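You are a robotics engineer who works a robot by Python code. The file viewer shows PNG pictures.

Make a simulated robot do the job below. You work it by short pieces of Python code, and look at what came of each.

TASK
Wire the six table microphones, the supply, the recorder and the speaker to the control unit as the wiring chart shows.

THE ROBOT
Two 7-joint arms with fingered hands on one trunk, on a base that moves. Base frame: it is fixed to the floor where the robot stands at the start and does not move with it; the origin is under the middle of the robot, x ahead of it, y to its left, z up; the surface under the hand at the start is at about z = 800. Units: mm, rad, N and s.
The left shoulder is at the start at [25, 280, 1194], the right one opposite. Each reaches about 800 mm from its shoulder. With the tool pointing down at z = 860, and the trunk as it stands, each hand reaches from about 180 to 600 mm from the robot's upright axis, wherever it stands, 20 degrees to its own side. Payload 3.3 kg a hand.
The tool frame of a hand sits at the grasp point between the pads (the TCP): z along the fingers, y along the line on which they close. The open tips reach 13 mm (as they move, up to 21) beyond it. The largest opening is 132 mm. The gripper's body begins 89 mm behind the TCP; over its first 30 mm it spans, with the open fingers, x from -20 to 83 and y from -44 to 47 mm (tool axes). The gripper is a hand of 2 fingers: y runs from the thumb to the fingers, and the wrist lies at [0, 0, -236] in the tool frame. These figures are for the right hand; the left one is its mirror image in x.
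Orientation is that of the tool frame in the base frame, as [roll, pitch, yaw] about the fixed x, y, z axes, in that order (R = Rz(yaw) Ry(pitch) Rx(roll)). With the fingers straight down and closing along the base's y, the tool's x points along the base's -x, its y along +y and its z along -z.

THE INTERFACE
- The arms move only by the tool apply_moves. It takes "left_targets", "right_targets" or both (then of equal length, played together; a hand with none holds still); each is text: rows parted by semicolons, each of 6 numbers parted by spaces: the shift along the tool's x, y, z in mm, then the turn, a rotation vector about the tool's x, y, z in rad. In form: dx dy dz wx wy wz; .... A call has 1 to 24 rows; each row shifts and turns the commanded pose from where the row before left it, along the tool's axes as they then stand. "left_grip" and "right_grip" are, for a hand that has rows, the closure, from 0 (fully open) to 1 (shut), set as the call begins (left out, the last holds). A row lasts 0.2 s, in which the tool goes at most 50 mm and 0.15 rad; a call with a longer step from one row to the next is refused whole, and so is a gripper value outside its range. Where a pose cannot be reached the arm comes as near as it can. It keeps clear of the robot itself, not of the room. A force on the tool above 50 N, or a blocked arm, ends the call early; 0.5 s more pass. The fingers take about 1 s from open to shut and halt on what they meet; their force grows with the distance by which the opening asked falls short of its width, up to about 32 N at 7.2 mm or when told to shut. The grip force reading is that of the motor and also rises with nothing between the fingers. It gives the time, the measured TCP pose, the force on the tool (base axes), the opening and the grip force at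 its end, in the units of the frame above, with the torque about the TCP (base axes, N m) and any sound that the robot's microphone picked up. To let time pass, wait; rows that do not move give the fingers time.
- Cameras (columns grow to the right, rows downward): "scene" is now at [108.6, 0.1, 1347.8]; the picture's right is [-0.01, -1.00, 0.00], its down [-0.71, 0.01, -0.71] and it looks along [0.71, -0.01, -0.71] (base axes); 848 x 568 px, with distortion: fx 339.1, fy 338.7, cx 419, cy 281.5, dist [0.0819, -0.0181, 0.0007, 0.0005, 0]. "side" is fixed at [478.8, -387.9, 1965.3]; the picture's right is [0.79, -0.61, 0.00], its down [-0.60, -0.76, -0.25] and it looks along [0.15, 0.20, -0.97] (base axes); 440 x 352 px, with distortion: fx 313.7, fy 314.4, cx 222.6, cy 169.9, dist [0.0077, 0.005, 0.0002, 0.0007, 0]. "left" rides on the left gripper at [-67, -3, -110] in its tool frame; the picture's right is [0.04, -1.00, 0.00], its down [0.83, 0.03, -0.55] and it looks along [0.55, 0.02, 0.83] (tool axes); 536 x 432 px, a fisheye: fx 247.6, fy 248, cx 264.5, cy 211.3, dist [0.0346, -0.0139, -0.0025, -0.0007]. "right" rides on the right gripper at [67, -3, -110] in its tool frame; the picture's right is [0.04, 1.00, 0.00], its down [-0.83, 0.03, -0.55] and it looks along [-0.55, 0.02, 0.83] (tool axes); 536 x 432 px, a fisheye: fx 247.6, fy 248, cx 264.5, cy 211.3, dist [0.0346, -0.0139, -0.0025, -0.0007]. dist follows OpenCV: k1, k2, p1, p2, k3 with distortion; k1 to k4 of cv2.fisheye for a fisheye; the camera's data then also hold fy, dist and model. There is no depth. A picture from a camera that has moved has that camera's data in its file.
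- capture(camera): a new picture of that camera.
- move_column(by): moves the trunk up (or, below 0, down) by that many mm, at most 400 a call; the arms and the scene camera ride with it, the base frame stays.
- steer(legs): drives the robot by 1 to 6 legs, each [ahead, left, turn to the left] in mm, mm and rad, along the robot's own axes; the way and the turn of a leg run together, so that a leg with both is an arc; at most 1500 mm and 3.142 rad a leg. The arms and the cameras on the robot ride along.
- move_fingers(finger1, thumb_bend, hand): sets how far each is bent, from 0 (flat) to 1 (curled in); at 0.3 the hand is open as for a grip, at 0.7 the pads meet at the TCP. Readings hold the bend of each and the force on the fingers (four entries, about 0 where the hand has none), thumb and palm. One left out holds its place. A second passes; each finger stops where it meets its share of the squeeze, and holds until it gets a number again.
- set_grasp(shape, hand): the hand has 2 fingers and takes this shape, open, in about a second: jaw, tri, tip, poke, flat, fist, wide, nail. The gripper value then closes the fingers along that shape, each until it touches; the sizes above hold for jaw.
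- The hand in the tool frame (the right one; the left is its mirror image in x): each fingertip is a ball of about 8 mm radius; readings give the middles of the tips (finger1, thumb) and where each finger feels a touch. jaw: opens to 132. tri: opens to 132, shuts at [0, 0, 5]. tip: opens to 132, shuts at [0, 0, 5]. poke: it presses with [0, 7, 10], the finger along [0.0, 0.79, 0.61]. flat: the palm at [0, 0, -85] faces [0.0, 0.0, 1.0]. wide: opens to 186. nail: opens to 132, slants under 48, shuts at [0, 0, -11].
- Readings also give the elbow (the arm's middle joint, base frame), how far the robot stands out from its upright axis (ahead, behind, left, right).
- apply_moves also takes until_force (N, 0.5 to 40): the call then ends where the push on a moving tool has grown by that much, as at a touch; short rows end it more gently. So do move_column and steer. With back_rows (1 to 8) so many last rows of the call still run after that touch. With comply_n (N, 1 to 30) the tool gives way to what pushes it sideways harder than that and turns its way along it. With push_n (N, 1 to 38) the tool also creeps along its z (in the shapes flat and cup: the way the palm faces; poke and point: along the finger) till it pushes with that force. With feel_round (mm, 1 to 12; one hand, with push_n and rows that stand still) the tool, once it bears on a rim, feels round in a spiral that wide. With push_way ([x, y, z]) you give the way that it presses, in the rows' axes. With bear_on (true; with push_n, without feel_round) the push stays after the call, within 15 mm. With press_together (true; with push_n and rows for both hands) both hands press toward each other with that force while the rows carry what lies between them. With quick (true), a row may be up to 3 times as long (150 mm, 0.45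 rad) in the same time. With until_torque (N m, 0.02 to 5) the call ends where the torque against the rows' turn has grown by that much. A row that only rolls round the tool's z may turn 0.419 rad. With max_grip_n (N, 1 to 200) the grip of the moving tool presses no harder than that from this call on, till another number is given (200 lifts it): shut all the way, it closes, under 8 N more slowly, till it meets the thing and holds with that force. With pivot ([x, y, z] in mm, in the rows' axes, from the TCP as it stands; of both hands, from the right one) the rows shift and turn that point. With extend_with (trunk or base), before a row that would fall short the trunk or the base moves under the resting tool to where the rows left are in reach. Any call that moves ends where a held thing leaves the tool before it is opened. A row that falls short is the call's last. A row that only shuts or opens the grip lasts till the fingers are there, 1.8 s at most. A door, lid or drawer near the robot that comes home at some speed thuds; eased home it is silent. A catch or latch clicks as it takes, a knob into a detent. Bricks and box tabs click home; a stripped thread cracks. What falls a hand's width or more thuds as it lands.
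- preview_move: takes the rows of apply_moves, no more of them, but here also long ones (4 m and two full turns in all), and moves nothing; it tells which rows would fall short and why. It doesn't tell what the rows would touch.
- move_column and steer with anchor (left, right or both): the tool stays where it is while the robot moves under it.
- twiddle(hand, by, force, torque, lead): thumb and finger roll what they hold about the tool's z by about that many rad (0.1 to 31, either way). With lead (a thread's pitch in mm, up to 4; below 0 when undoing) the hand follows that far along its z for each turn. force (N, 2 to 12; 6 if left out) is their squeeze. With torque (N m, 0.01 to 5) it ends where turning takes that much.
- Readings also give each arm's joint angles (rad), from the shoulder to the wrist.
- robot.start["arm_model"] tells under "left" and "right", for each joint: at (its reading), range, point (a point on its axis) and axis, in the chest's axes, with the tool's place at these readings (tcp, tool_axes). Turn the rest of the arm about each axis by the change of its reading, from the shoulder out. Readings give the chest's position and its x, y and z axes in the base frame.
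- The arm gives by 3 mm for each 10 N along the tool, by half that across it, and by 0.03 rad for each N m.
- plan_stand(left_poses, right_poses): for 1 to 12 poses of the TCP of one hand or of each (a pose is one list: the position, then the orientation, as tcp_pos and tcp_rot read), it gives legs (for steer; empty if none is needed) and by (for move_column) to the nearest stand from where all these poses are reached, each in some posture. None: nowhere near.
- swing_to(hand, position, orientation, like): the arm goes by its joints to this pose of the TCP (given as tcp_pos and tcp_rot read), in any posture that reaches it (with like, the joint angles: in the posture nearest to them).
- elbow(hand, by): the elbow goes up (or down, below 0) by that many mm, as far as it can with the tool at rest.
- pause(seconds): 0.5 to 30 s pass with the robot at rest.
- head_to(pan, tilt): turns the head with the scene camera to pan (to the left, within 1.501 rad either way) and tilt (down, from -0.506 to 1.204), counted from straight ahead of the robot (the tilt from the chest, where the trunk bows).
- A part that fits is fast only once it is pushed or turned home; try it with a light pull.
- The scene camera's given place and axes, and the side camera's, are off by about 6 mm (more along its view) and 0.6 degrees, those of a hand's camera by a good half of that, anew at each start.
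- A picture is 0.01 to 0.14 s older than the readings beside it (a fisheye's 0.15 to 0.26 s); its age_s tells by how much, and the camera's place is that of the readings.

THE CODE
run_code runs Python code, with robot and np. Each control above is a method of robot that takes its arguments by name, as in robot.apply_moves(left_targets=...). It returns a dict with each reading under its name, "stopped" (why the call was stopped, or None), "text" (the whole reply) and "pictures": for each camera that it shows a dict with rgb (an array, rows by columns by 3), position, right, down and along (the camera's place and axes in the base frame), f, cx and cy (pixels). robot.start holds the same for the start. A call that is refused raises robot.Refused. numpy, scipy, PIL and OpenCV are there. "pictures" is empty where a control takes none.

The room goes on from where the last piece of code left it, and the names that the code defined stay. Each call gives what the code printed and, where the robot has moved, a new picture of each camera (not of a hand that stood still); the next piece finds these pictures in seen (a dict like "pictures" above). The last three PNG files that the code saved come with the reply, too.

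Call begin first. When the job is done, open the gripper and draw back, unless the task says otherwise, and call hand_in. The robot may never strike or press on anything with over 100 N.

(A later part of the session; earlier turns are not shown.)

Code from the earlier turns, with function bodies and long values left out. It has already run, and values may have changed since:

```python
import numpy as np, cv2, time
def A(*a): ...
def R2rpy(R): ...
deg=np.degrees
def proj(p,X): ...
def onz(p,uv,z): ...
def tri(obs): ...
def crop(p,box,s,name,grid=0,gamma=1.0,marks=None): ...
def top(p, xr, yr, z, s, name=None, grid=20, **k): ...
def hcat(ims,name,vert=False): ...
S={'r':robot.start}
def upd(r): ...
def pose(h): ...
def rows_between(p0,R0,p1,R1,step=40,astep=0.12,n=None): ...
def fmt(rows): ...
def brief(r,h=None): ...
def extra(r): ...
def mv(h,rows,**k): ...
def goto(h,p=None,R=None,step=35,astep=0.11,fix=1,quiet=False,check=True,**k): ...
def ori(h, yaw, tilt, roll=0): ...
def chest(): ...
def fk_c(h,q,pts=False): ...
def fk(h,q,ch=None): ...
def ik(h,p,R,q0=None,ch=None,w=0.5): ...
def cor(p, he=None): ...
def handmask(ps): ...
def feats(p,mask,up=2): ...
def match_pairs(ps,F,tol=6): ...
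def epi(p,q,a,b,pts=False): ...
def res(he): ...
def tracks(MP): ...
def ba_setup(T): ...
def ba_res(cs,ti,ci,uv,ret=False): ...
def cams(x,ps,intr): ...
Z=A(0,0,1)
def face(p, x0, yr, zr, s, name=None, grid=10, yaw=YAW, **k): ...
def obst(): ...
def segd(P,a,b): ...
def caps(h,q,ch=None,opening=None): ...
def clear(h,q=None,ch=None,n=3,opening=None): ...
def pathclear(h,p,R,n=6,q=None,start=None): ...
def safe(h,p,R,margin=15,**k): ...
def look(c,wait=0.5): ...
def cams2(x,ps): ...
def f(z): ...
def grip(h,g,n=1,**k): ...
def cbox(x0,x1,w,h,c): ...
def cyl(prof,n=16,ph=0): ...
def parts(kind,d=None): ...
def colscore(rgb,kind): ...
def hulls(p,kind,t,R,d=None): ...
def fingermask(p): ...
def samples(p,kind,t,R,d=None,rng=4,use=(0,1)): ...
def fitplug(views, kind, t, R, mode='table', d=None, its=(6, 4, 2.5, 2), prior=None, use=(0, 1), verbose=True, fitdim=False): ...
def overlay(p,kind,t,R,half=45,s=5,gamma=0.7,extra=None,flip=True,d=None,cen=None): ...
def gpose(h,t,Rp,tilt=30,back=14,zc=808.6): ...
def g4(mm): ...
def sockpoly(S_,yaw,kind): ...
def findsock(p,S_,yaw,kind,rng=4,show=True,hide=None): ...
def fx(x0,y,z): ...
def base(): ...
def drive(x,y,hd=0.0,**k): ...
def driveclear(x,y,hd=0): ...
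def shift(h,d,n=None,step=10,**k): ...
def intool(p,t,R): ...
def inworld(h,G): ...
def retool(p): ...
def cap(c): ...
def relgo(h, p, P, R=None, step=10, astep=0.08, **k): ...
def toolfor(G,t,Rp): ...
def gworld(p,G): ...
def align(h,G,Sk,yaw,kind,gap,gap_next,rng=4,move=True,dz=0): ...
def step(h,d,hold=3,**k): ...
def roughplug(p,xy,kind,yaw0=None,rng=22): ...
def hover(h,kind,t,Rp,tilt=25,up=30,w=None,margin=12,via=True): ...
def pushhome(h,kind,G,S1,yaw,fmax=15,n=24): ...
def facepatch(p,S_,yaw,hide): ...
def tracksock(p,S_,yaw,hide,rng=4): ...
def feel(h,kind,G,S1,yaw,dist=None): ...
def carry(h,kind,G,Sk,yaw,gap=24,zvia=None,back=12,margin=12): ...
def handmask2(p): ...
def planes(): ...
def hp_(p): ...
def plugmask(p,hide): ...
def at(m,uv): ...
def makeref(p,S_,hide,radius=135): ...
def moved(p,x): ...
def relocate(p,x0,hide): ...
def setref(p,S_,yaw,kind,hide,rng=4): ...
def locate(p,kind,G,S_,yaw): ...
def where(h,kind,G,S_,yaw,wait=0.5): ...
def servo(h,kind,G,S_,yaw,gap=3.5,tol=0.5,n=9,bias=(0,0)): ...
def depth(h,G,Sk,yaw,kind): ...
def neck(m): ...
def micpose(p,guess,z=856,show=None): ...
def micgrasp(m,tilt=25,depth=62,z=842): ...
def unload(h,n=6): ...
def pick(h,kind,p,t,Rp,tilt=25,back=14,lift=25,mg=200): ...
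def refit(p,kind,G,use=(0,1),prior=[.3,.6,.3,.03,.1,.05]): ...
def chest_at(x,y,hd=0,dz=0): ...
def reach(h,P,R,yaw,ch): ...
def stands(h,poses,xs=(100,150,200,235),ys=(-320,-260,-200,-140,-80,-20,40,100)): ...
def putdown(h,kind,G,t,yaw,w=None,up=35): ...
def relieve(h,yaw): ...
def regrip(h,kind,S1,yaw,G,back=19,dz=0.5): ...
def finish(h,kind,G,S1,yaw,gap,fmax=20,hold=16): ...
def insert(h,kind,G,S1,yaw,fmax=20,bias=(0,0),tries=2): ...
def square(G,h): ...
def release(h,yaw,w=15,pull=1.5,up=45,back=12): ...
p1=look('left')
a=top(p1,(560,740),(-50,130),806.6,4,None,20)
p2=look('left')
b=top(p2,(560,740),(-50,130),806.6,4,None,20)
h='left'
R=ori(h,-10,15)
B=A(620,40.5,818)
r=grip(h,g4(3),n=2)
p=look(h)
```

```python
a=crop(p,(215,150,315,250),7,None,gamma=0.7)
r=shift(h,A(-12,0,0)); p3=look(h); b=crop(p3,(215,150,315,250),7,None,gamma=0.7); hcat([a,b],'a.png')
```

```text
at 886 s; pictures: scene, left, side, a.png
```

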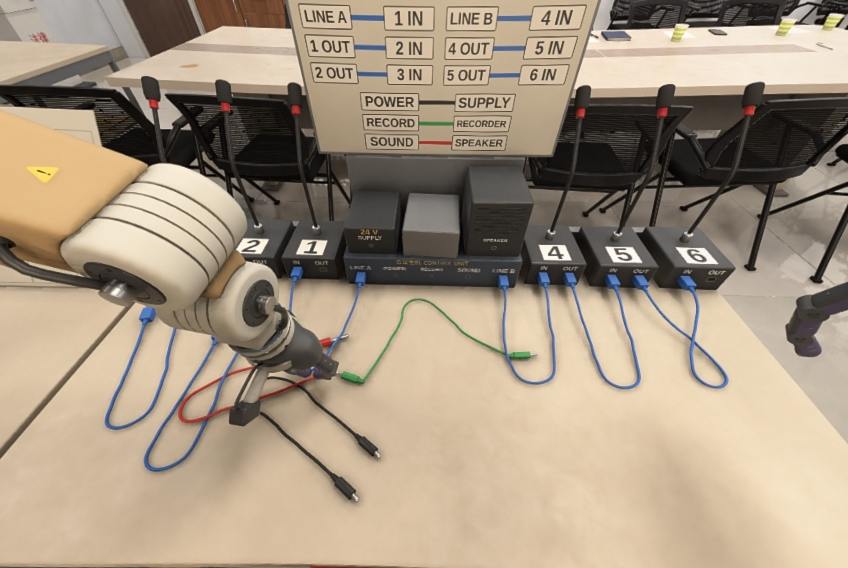

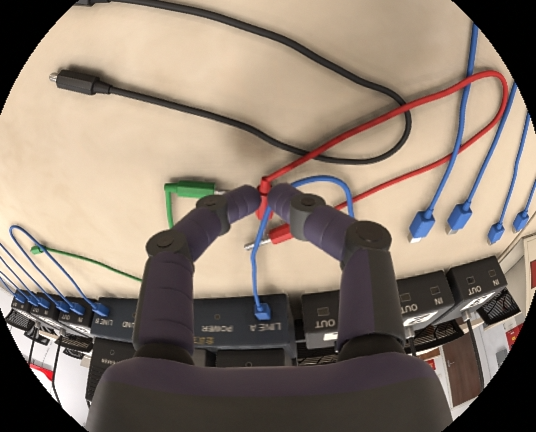

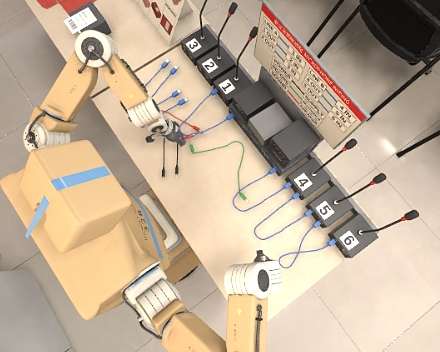

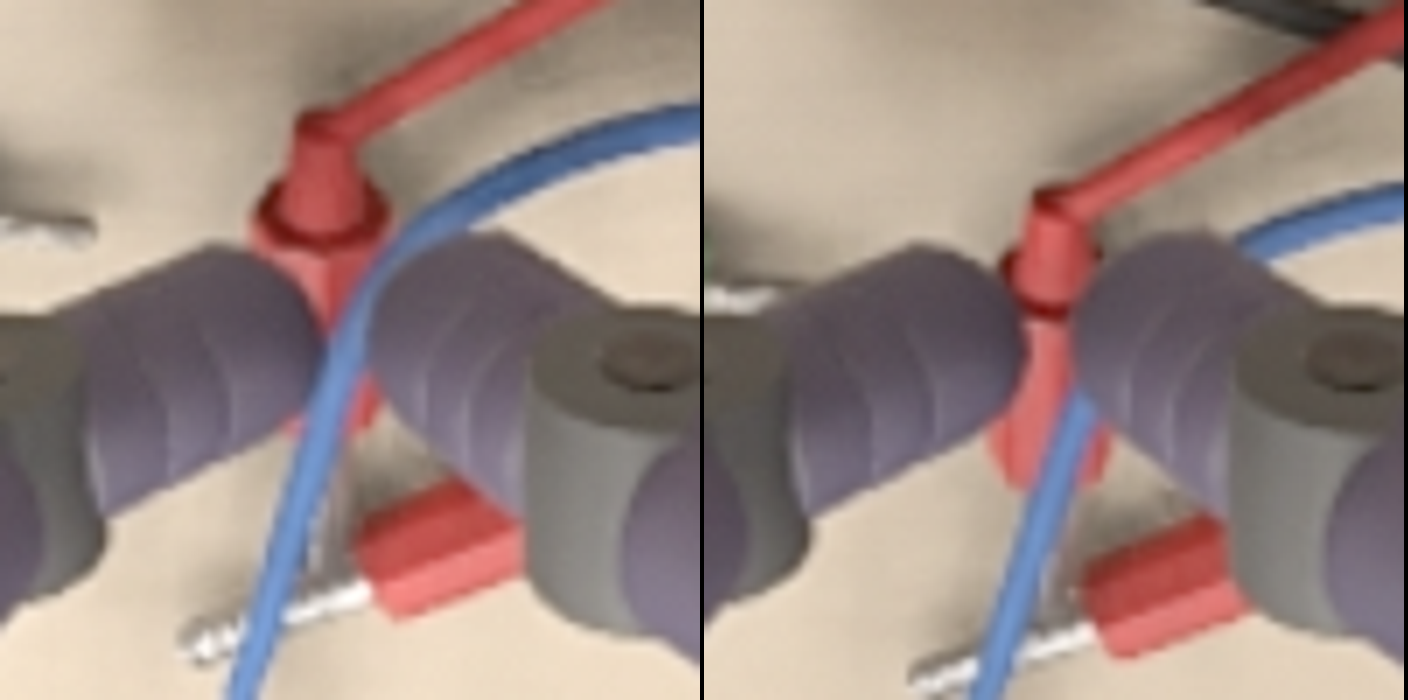

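```python
R=p3['R']; r=relgo(h,p3,A(620,39.5,822)-5*R[:,2],R,step=6); p=look(h)
r=relgo(h,p,A(620,39.5,808)-5*R[:,2],R,step=2,until_force=2.5); p=look(h); print(r['stopped'],p['tcp']+5*p['R'][:,2],S['r']['left_contact_force'])
a=crop(p,(190,130,340,280),4,None,gamma=0.7)
d=p['R'].T@A(-5,-0.5,0); 
r=mv(h,[np.r_[d,0,0,0]]*5,push_n=3,push_way=list(p['R'].T@A(0,0,-1))); extra(r); p=look(h); print(p['tcp']+5*p['R'][:,2],S['r']['left_contact_force'])
b=crop(p,(190,130,340,280),4,None,gamma=0.7); hcat([a,b],'a.png')
```

```text
stopped in row 7 (left hand): the force on the tool changed by as much as was asked; the commanded pose now lies on the row's line, as far along as the tool got [618.29  38.55 811.11] [0.5, 1.0, -0.8]
[593.57  35.65 811.44] [1.3, 0.0, 3.5]
at 893 s; pictures: scene, left, side, a.png
```

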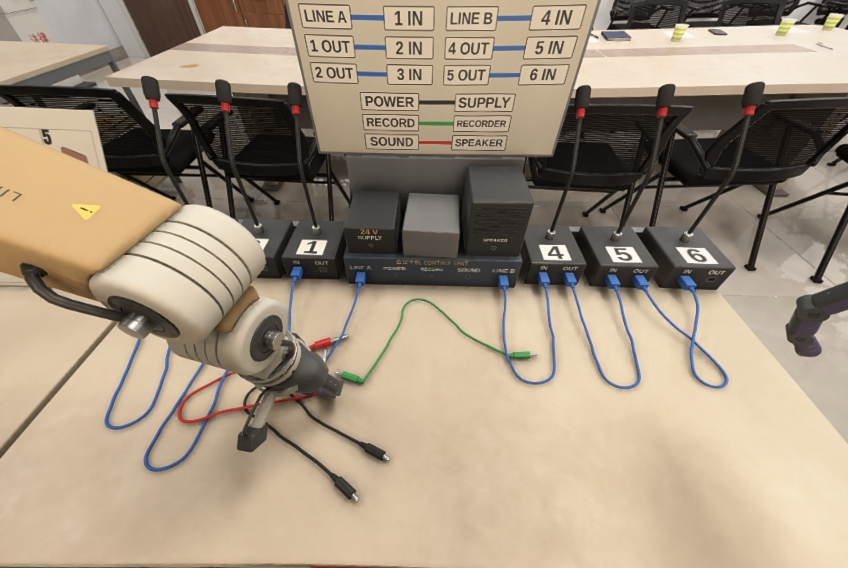

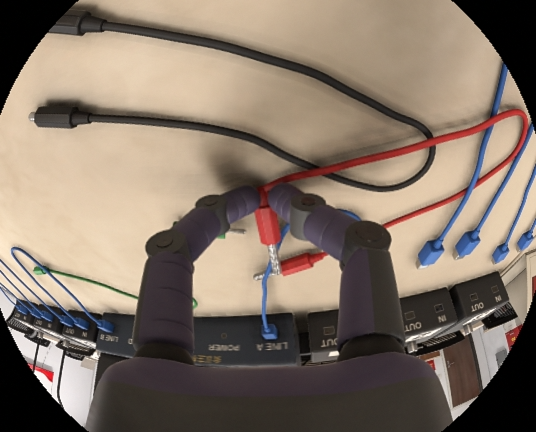

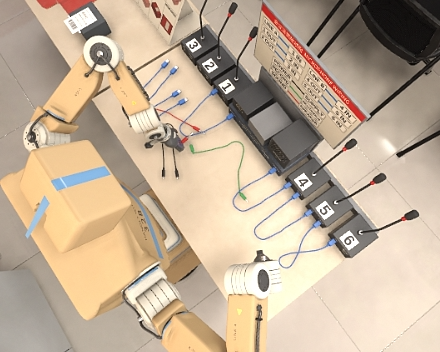

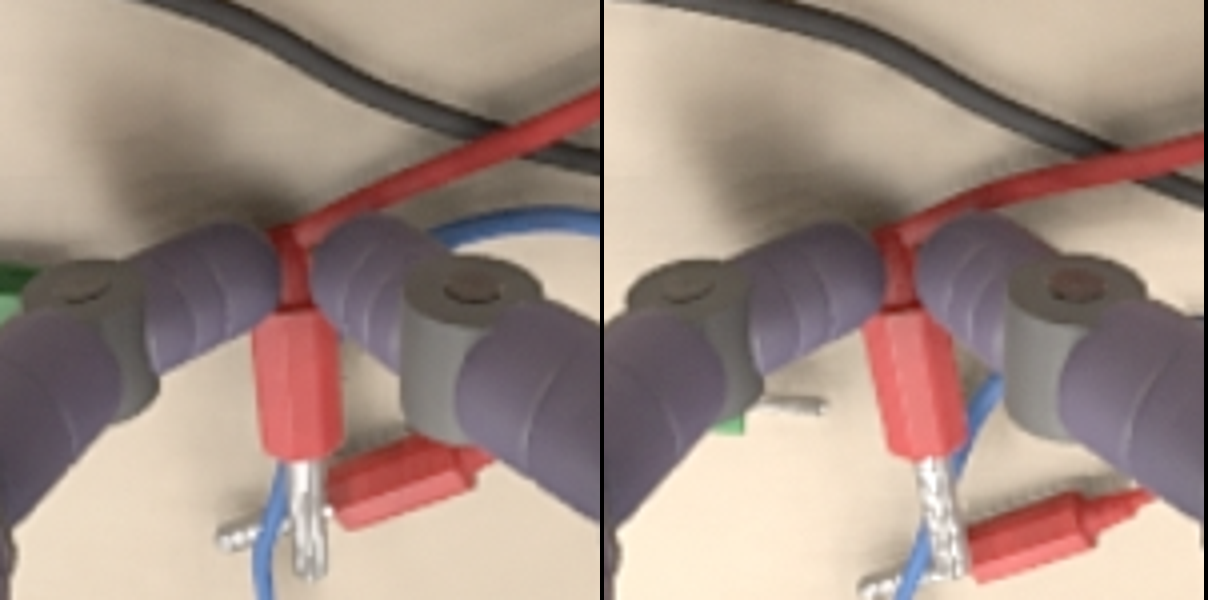

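```python
d=p['R'].T@A(-4.5,-1.5,0); 
r=mv(h,[np.r_[d,0,0,0]]*5,push_n=2.5,push_way=list(p['R'].T@A(0,0,-1))); extra(r)
r=shift(h,A(0,0,12),step=3); r=shift(h,A(0,0,25),step=10); 
r=grip(h,g4(27),n=2); p=look(h); top(p,(500,720),(-80,160),806.6,4,'a.png',20)
```

```text
at 898 s; pictures: scene, left, side, a.png
```

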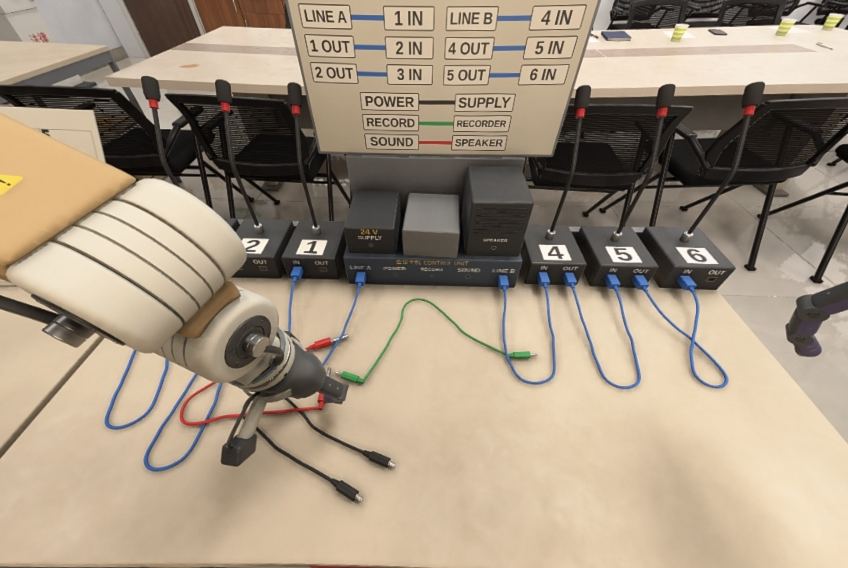

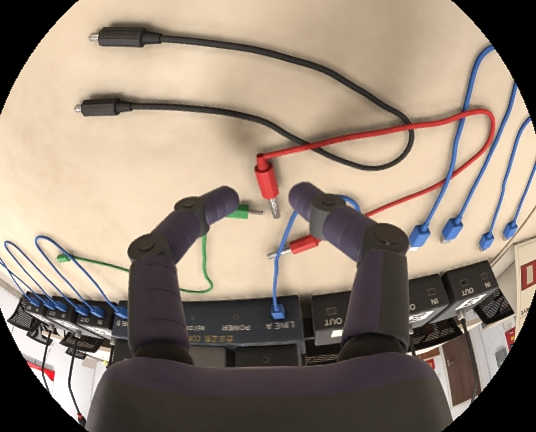

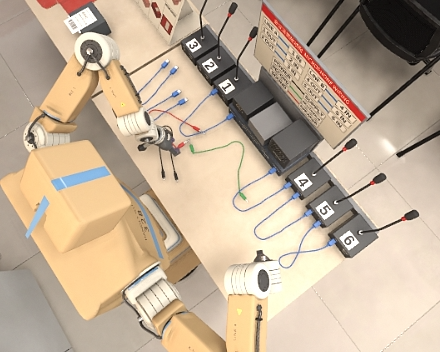

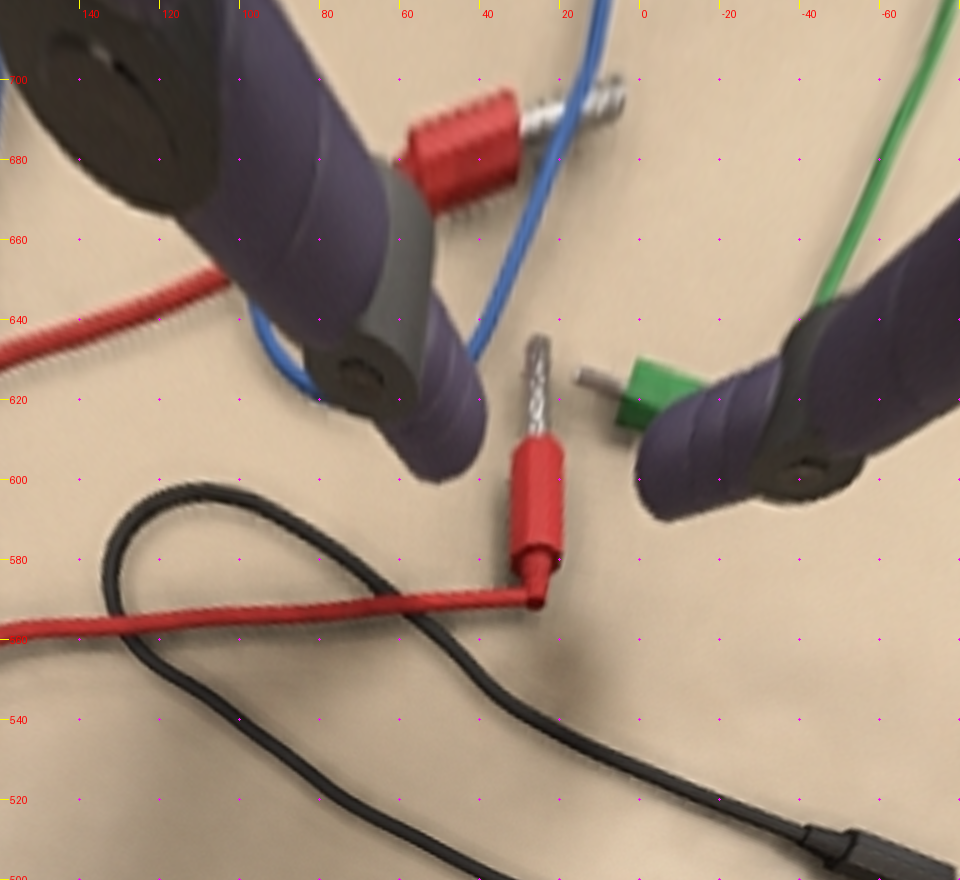

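```python
t,Rp=roughplug(p,(595,25),'red',0)
p,t,Rp=hover(h,'red',t,Rp,up=20)
G,im=pick(h,'red',p,t,Rp,lift=10,back=14,mg=5); im.save('a.png')
```

```text
fit red t [605.1   25.75 806.6 ] rpy [ 0.  -0.  -0.8] n [69] med 0.13 
 fit red t [604.05  26.2  806.6 ] rpy [ 0.   -0.   -0.67] n [75] med 0.15 
 q [2.079, 0.087, -2.07, 2.332, -1.176, -0.332, 2.161] [(306, 'f1', 'speaker'), (316, 'f2', 'neck1')]
 down: tip z 810.4 [0.3, 0.0, -0.1] touched
 grip point in tool [-2.   -0.54  8.31]
 shut 12.1 5.0 [[-0.6, 13.2, 4.5], [-0.5, -12.5, 4.3]] [-0.9, 0.4, 2.4]
 fit red t [604.32  25.48 806.42] rpy [ 0.  -0.  -1.7] n [39] med 0.15 
 G [10.42  1.1  13.84] [179.36 -25.01   1.39] -> [ 9.82  1.09 14.42] [179.13 -26.24   1.96] lifted 10.2 2.7
at 909 s; pictures: scene, left, side, a.png
```

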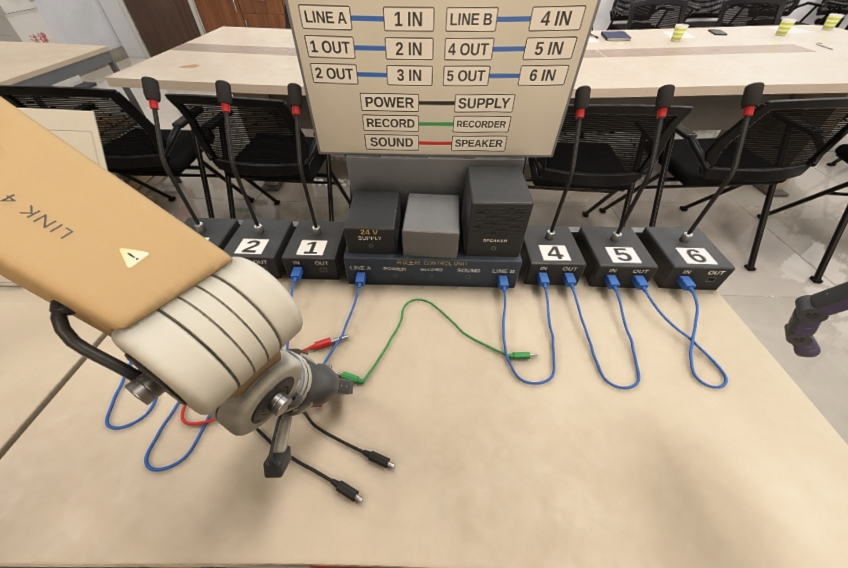

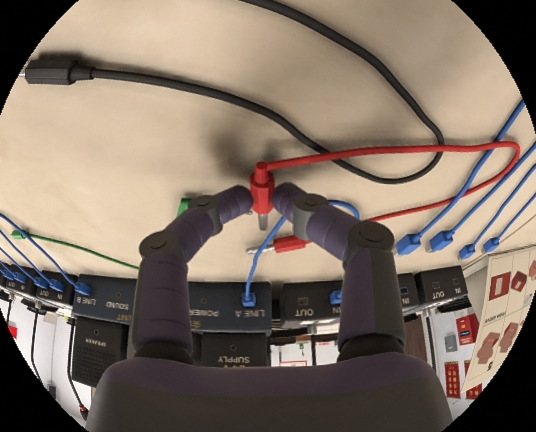

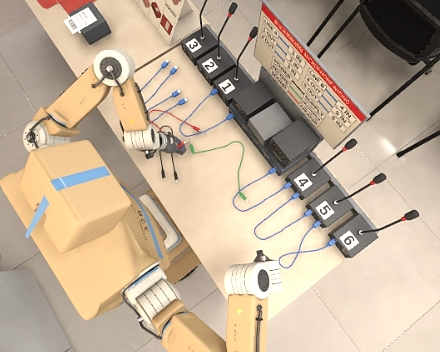

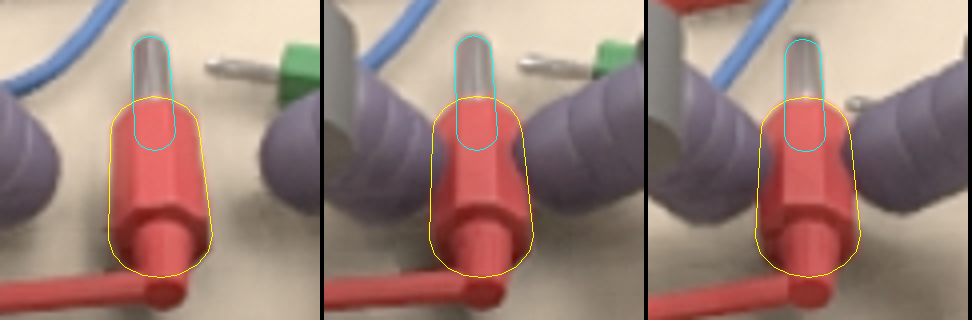

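```python
r=shift(h,A(0,0,-12),step=2,until_force=2); r=grip(h,g4(24),n=2); r=shift(h,A(0,0,40),step=10)
p=look(h); t,Rp=fitplug([p],'red',t,Rp)
R=ori(h,deg(R2rpy(Rp))[2],0); c=t-Rp[:,0]*13
r=safe(h,A(c[0],c[1],870),R,quiet=True,fix=0); extra(r)
r=upd(robot.set_grasp(shape='nail',hand=h)); r=grip(h,g4(24),n=3); print(r['left_opening'],r['left_fingertips'],r['left_bend'])
p=look(h); s=cap('scene'); uv=proj(s,p['tcp'])[0]
hcat([crop(p,(130,110,400,330),3,None,gamma=.7),crop(s,(int(uv[0])-55,int(uv[1])-70,int(uv[0])+55,int(uv[1])+40),6,None,gamma=.7)],'a.png')
```

```text
fit red t [603.63  24.07 806.6 ] rpy [ 0.   -0.   -2.93] n [73] med 0.15 
24.9 [[0.2, 19.8, -10.3], [-0.6, -20.7, -10.6]] [0.68, 0.52]
at 920 s; pictures: scene, left, side, a.png
```

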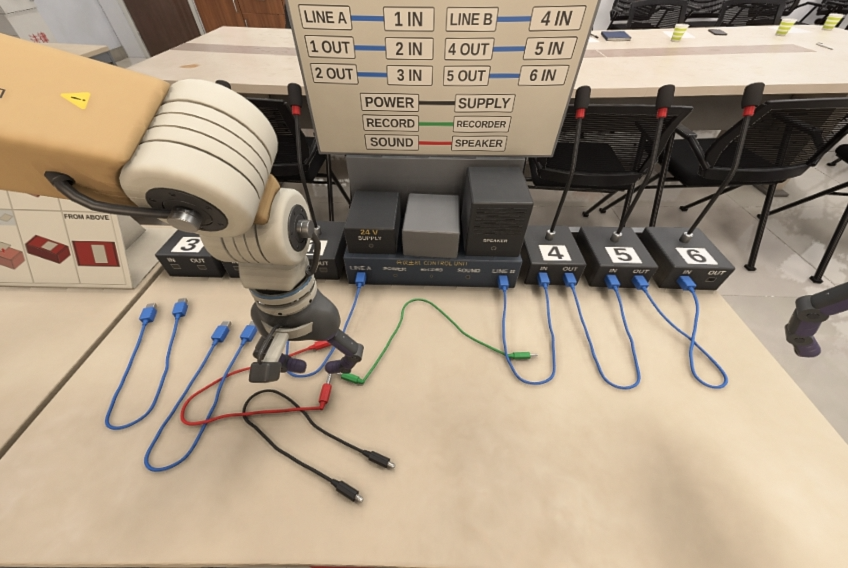

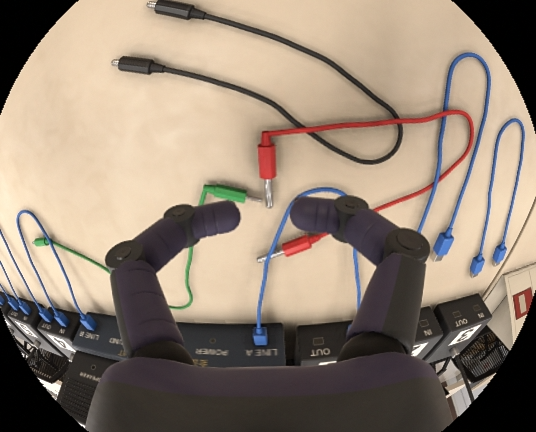

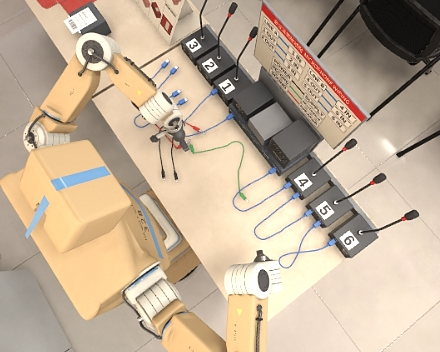

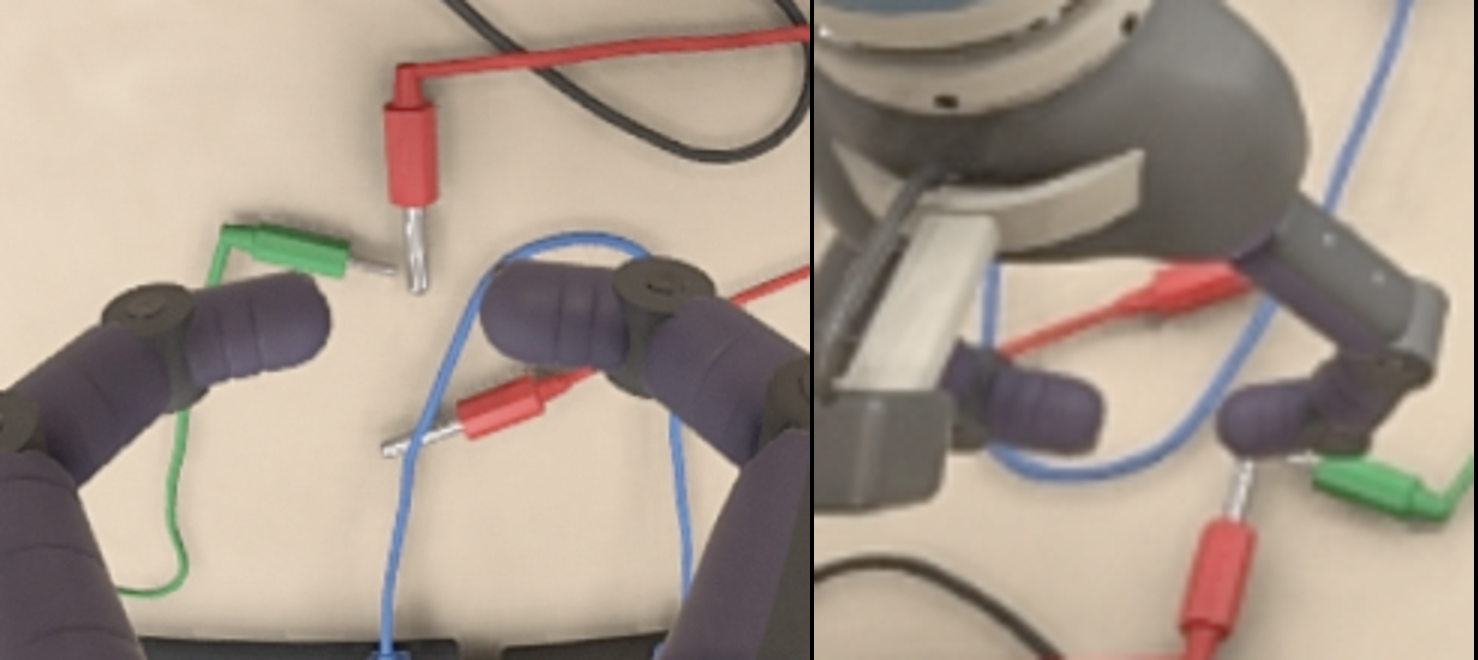

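```python
t,Rp=fitplug([p],'red',t,Rp); R=ori(h,deg(R2rpy(Rp))[2],0); c=t-Rp[:,0]*12
r=relgo(h,p,A(c[0],c[1],815),R,step=10,until_force=5); extra(r)
p=look(h); t,Rp=fitplug([p],'red',t,Rp,its=(4,2.5,2)); c=t-Rp[:,0]*12; R=ori(h,deg(R2rpy(Rp))[2],0)
r=relgo(h,p,A(c[0],c[1],793),R,step=2,until_force=3); p=look(h); print(r['stopped'],p['tcp'],S['r']['left_contact_force'],S['r']['left_fingertips'])
a=overlay(p,'red',t,Rp,55,4)
r=grip(h,1.0,n=6,push_n=3,max_grip_n=5); print(r['text']); p=look(h); print(p['tcp'])
b=overlay(p,'red',t,Rp,55,4); hcat([a,b],'a.png')
```

```text
fit red t [605.09  24.8  806.6 ] rpy [ 0.   -0.   -1.62] n [79] med 0.20 
 fit red t [604.86  23.56 806.6 ] rpy [ 0.    0.   -1.95] n [102] med 0.21 
stopped in row 10 (left hand): the force on the tool changed by as much as was asked; the commanded pose now lies on the row's line, as far along as the tool got [592.86  25.51 798.43] [0.3, 0.4, 0.8] [[0.2, 19.8, -10.3], [0.1, -20.1, -10.5]]
time_s: 928.2
left_tcp_pos: [590.3, 24.6, 796.4]
left_tcp_rot: [3.139, -0.004, -0.034]
left_contact_force: [-0.8, 0.1, 4.0]
left_mean force: [-0.07, 0.23, 2.53]
left_moment: [0.04, 0.02, 0.04]
left_opening: 10.9
left_gripper_force: 4.7
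left_shape: nail
left_bend: [0.73, 0.56]
left_finger forces: [5.6, 0.1, 0.0, 0.0, 5.1, 0.1]
left_fingertips: [[0.0, 12.4, -10.4], [-0.4, -15.5, -11.8]]
left_touch: [[0.2, 7.5, -8.9], [-0.2, -10.3, -8.6]]
left_joint angles: [1.946, 0.197, -2.087, 1.88, -1.049, 0.164, 1.614]
left_elbow: [543.6, 203.5, 1194.7]
right_tcp_pos: [531.8, -500.9, 999.9]
right_tcp_rot: [-3.141, 0.084, 2.625]
right_contact_force: [0.2, -0.6, 0.1]
right_mean force: [0.07, -0.31, 0.02]
right_moment: [0.0, 0.02, 0.01]
right_opening: 26.2
right_gripper_force: 0.3
right_shape: jaw
right_bend: [0.62, 0.62]
right_finger forces: [0.0, 0.0, 0.1, 0.0, 0.1, 0.0]
right_fingertips: [[-0.1, 21.4, 5.3], [0.5, -20.5, 4.3]]
right_joint angles: [2.88, 0.951, -2.36, 2.211, -1.48, 0.602, 1.531]
right_elbow: [339.9, -614.6, 1286.7]
left joints allow a turn about the tool's z of: [4.712, -1.396]
trunk travel left (down, up): [-399.0, 362.0]
robot x, y, heading: [229.5, -107.0, 0.0]
stands out: [395.0, 302.0, 375.0, 580.0]
chest position: [249.3, -110.9, 1117.1]
chest axes: [[0.9985, 0.0002, -0.0554], [-0.0001, 1.0, 0.0013], [0.0554, -0.0013, 0.9985]]
head pan, tilt: [-0.014, 0.782]
[592.88  25.24 795.15]
at 929 s; pictures: scene, left, side, a.png
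```

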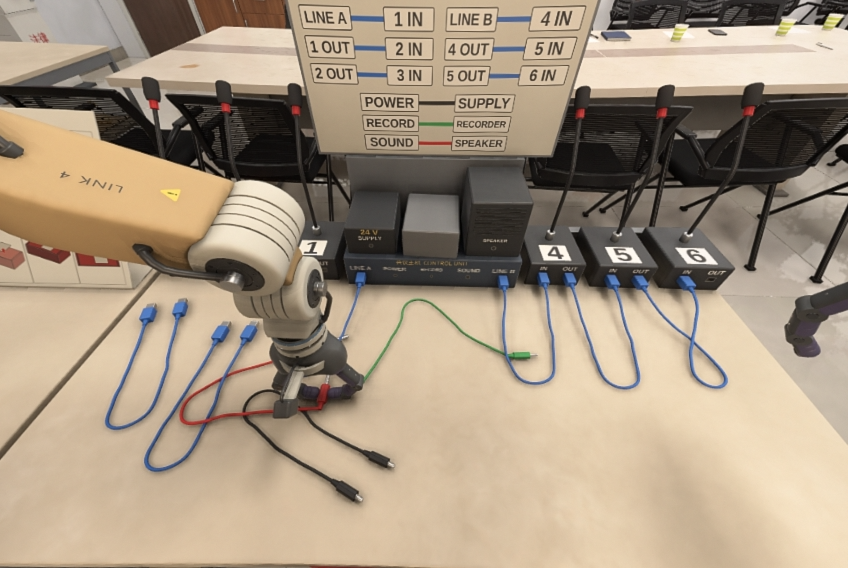

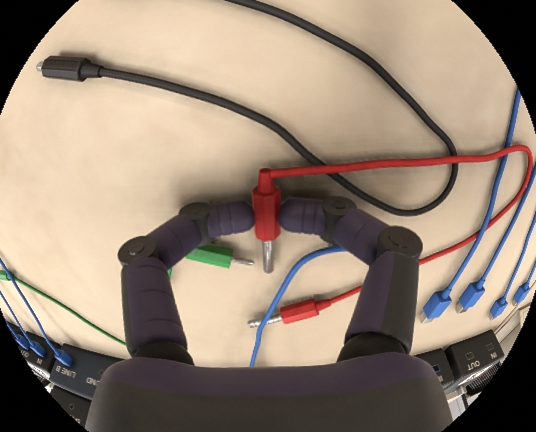

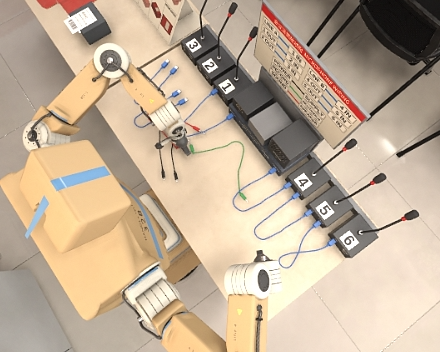

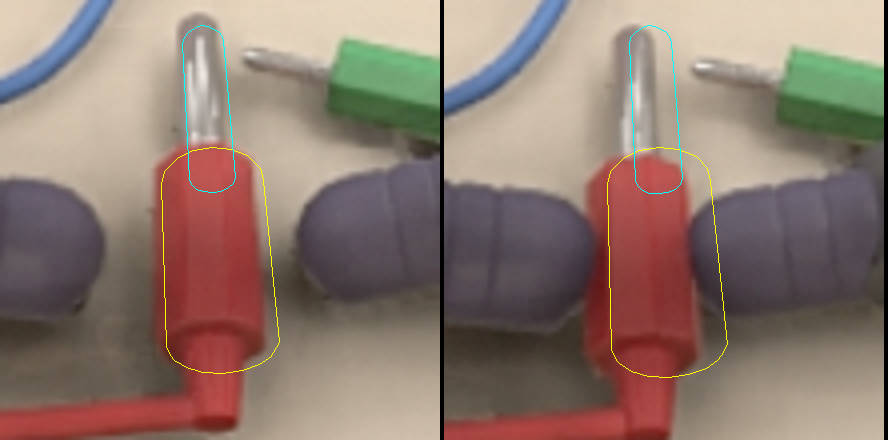

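```python
t,Rp=fitplug([p],'red',t,Rp,prior=[30,30,0.7,.0001,.0001,.5],its=(4,2.5,2)); G=intool(p,t,Rp); print(G[0])
r=shift(h,Z*16,step=8); ims=[]
for f in (5,10,18):
    r=grip(h,1.0,n=3,max_grip_n=f); p=look(h); G=refit(p,'red',G); print(f,r['left_opening'],r['left_gripper_force'],r['left_fingertips'],r.get('left_touch'),G[0],deg(R2rpy(G[1])))
    ims.append(overlay(p,'red',*gworld(p,G),55,4))
    if r['left_opening']<8: break
hcat(ims,'a.png')
```

```text
fit red t [604.34  26.31 806.21] rpy [ 0.    0.   -2.87] n [79] med 0.18 
[ 11.46  -1.41 -11.02]
5 9.8 5.2 [[0.0, 12.4, -10.4], [0.4, -15.1, -11.6]] [[-0.4, 6.0, -10.1], [-0.2, -7.8, -10.5]] [ 11.31  -1.47 -10.59] [-179.42   -0.2     0.91]
10 8.6 9.9 [[0.1, 11.0, -11.5], [0.2, -14.6, -11.4]] [[-0.1, 5.4, -9.9], [-0.4, -8.2, -10.5]] [ 11.24  -1.25 -10.36] [-179.1     0.14    0.79]
18 7.5 18.1 [[0.1, 11.0, -11.5], [-0.1, -12.6, -12.1]] [[-0.4, 6.8, -11.7], [-0.4, -7.3, -10.9]] [ 11.46  -1.11 -10.52] [-178.74    1.27    0.76]
at 933 s; pictures: scene, left, side, a.png
```

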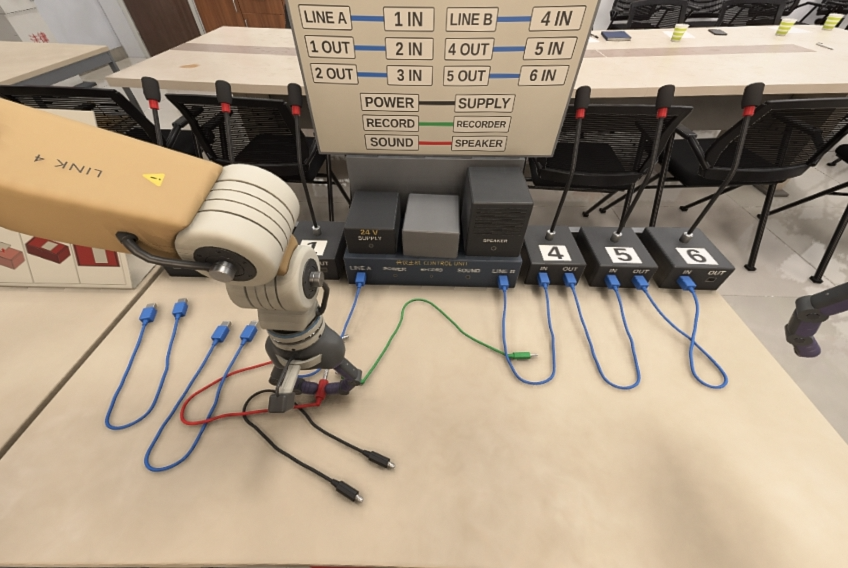

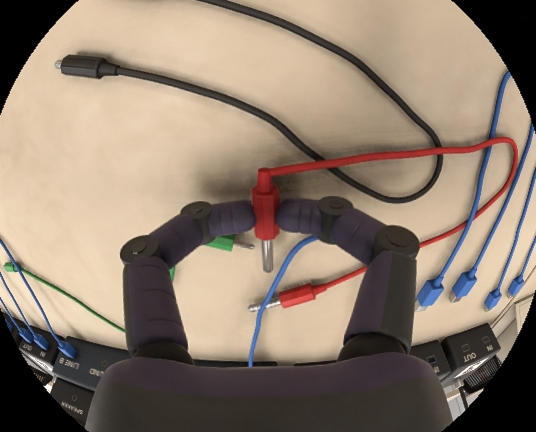

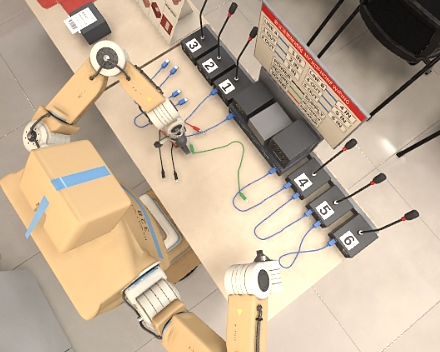

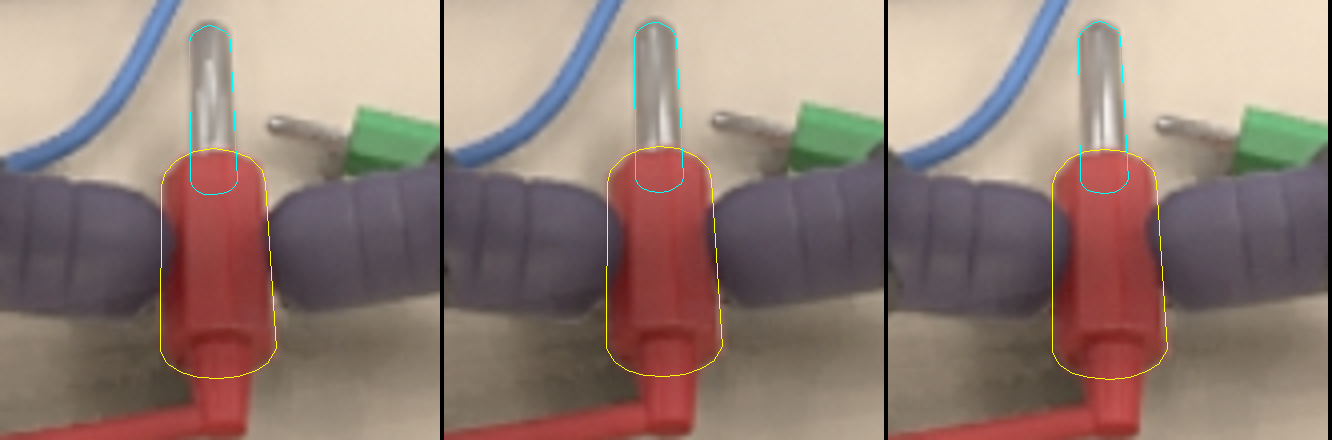

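```python
r=grip(h,1.0,n=2,max_grip_n=13)
r=safe(h,A(590,70,880),ori(h,-10,0),step=20,quiet=True,fix=0,until_force=5); extra(r)
r=safe(h,A(590,190,950),ori(h,-30,0),step=20,quiet=True,fix=0,until_force=5); extra(r); print(r['left_contact_force'],r['left_opening'])
r=upd(robot.move_column(by=150)); extra(r); print(r['left_tcp_pos'],r['left_contact_force'],r['left_opening'])
s=cap('scene'); crop(s,(0,200,500,568),2.5,'a.png')
```

```text
[-0.4, -0.5, 0.2] 7.2
[592.4, 187.7, 1102.0] [0.1, -0.2, -0.3] 7.2
at 946 s; pictures: scene, right, left, side, a.png
```

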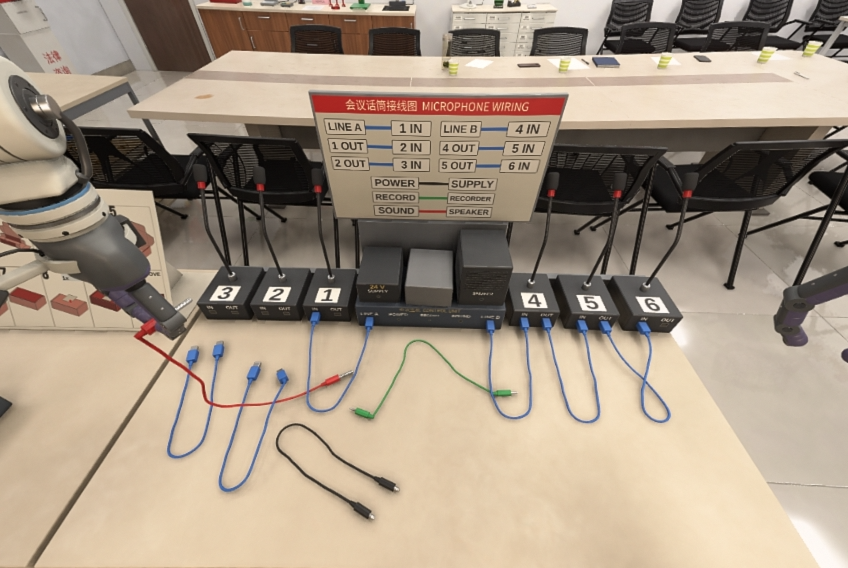

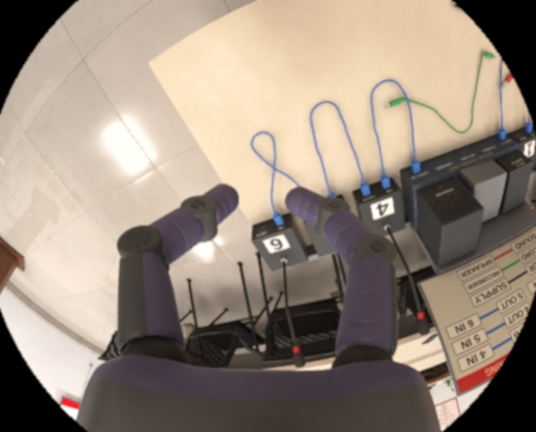

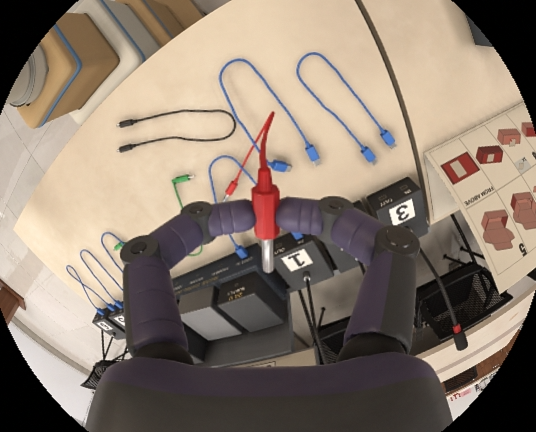

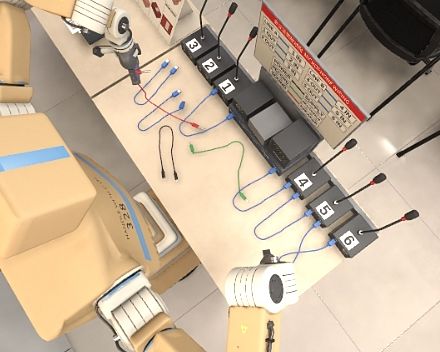

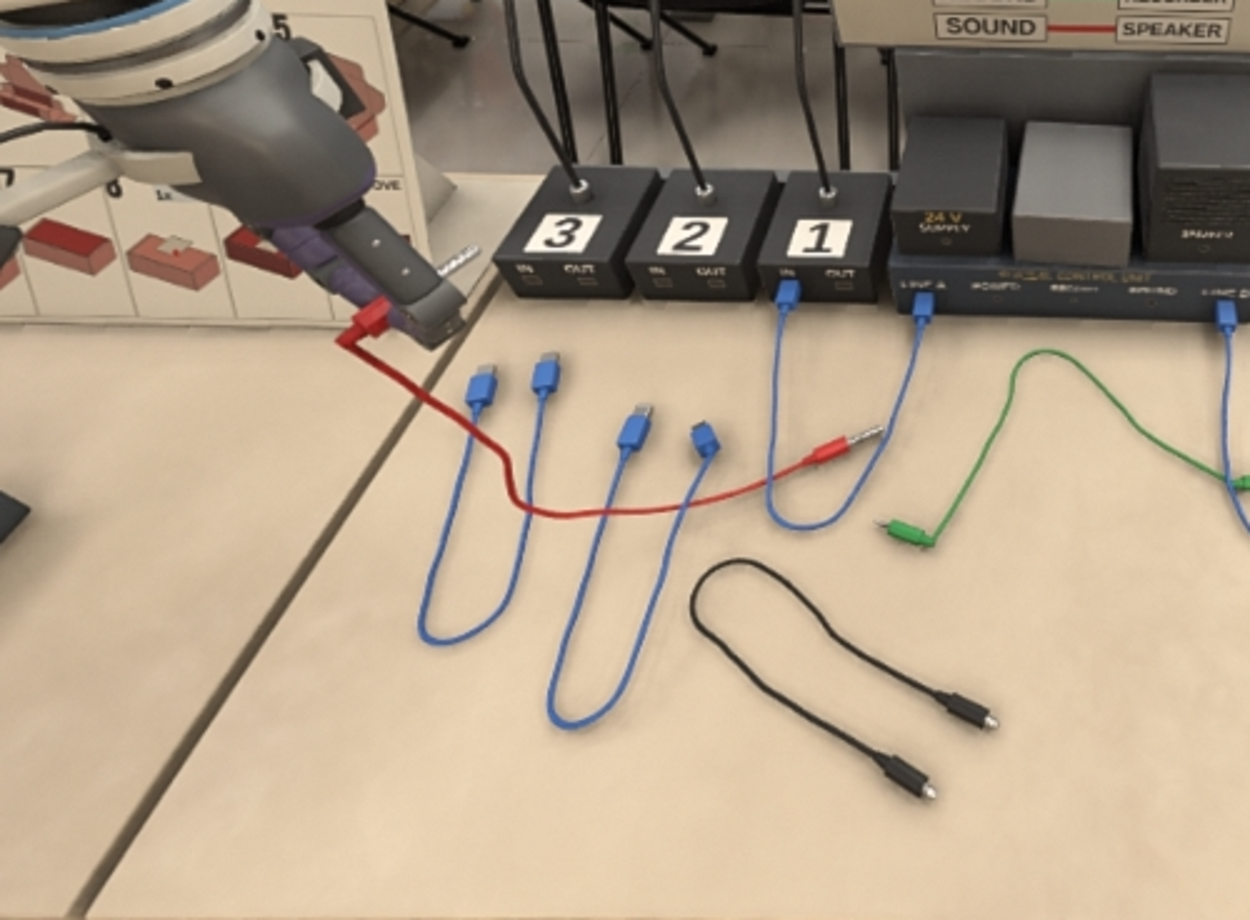

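```python
r=safe(h,A(580,330,1105),ori(h,-30,0),step=15,quiet=True,fix=0,until_force=5); extra(r); print(r['left_contact_force'],r['left_opening'])
s=cap('scene'); a=crop(s,(50,250,450,530),2.5,None)
r=upd(robot.move_column(by=90)); extra(r); print(r['left_tcp_pos'],r['left_contact_force'],r['left_opening'])
s=cap('scene'); b=crop(s,(50,280,450,560),2.5,None); hcat([a,b],'a.png',vert=True)
```

```text
[0.3, -0.7, -0.9] 7.2
[579.6, 329.6, 1193.6] [0.4, -1.0, 0.1] 7.2
at 955 s; pictures: scene, right, left, side, a.png
```

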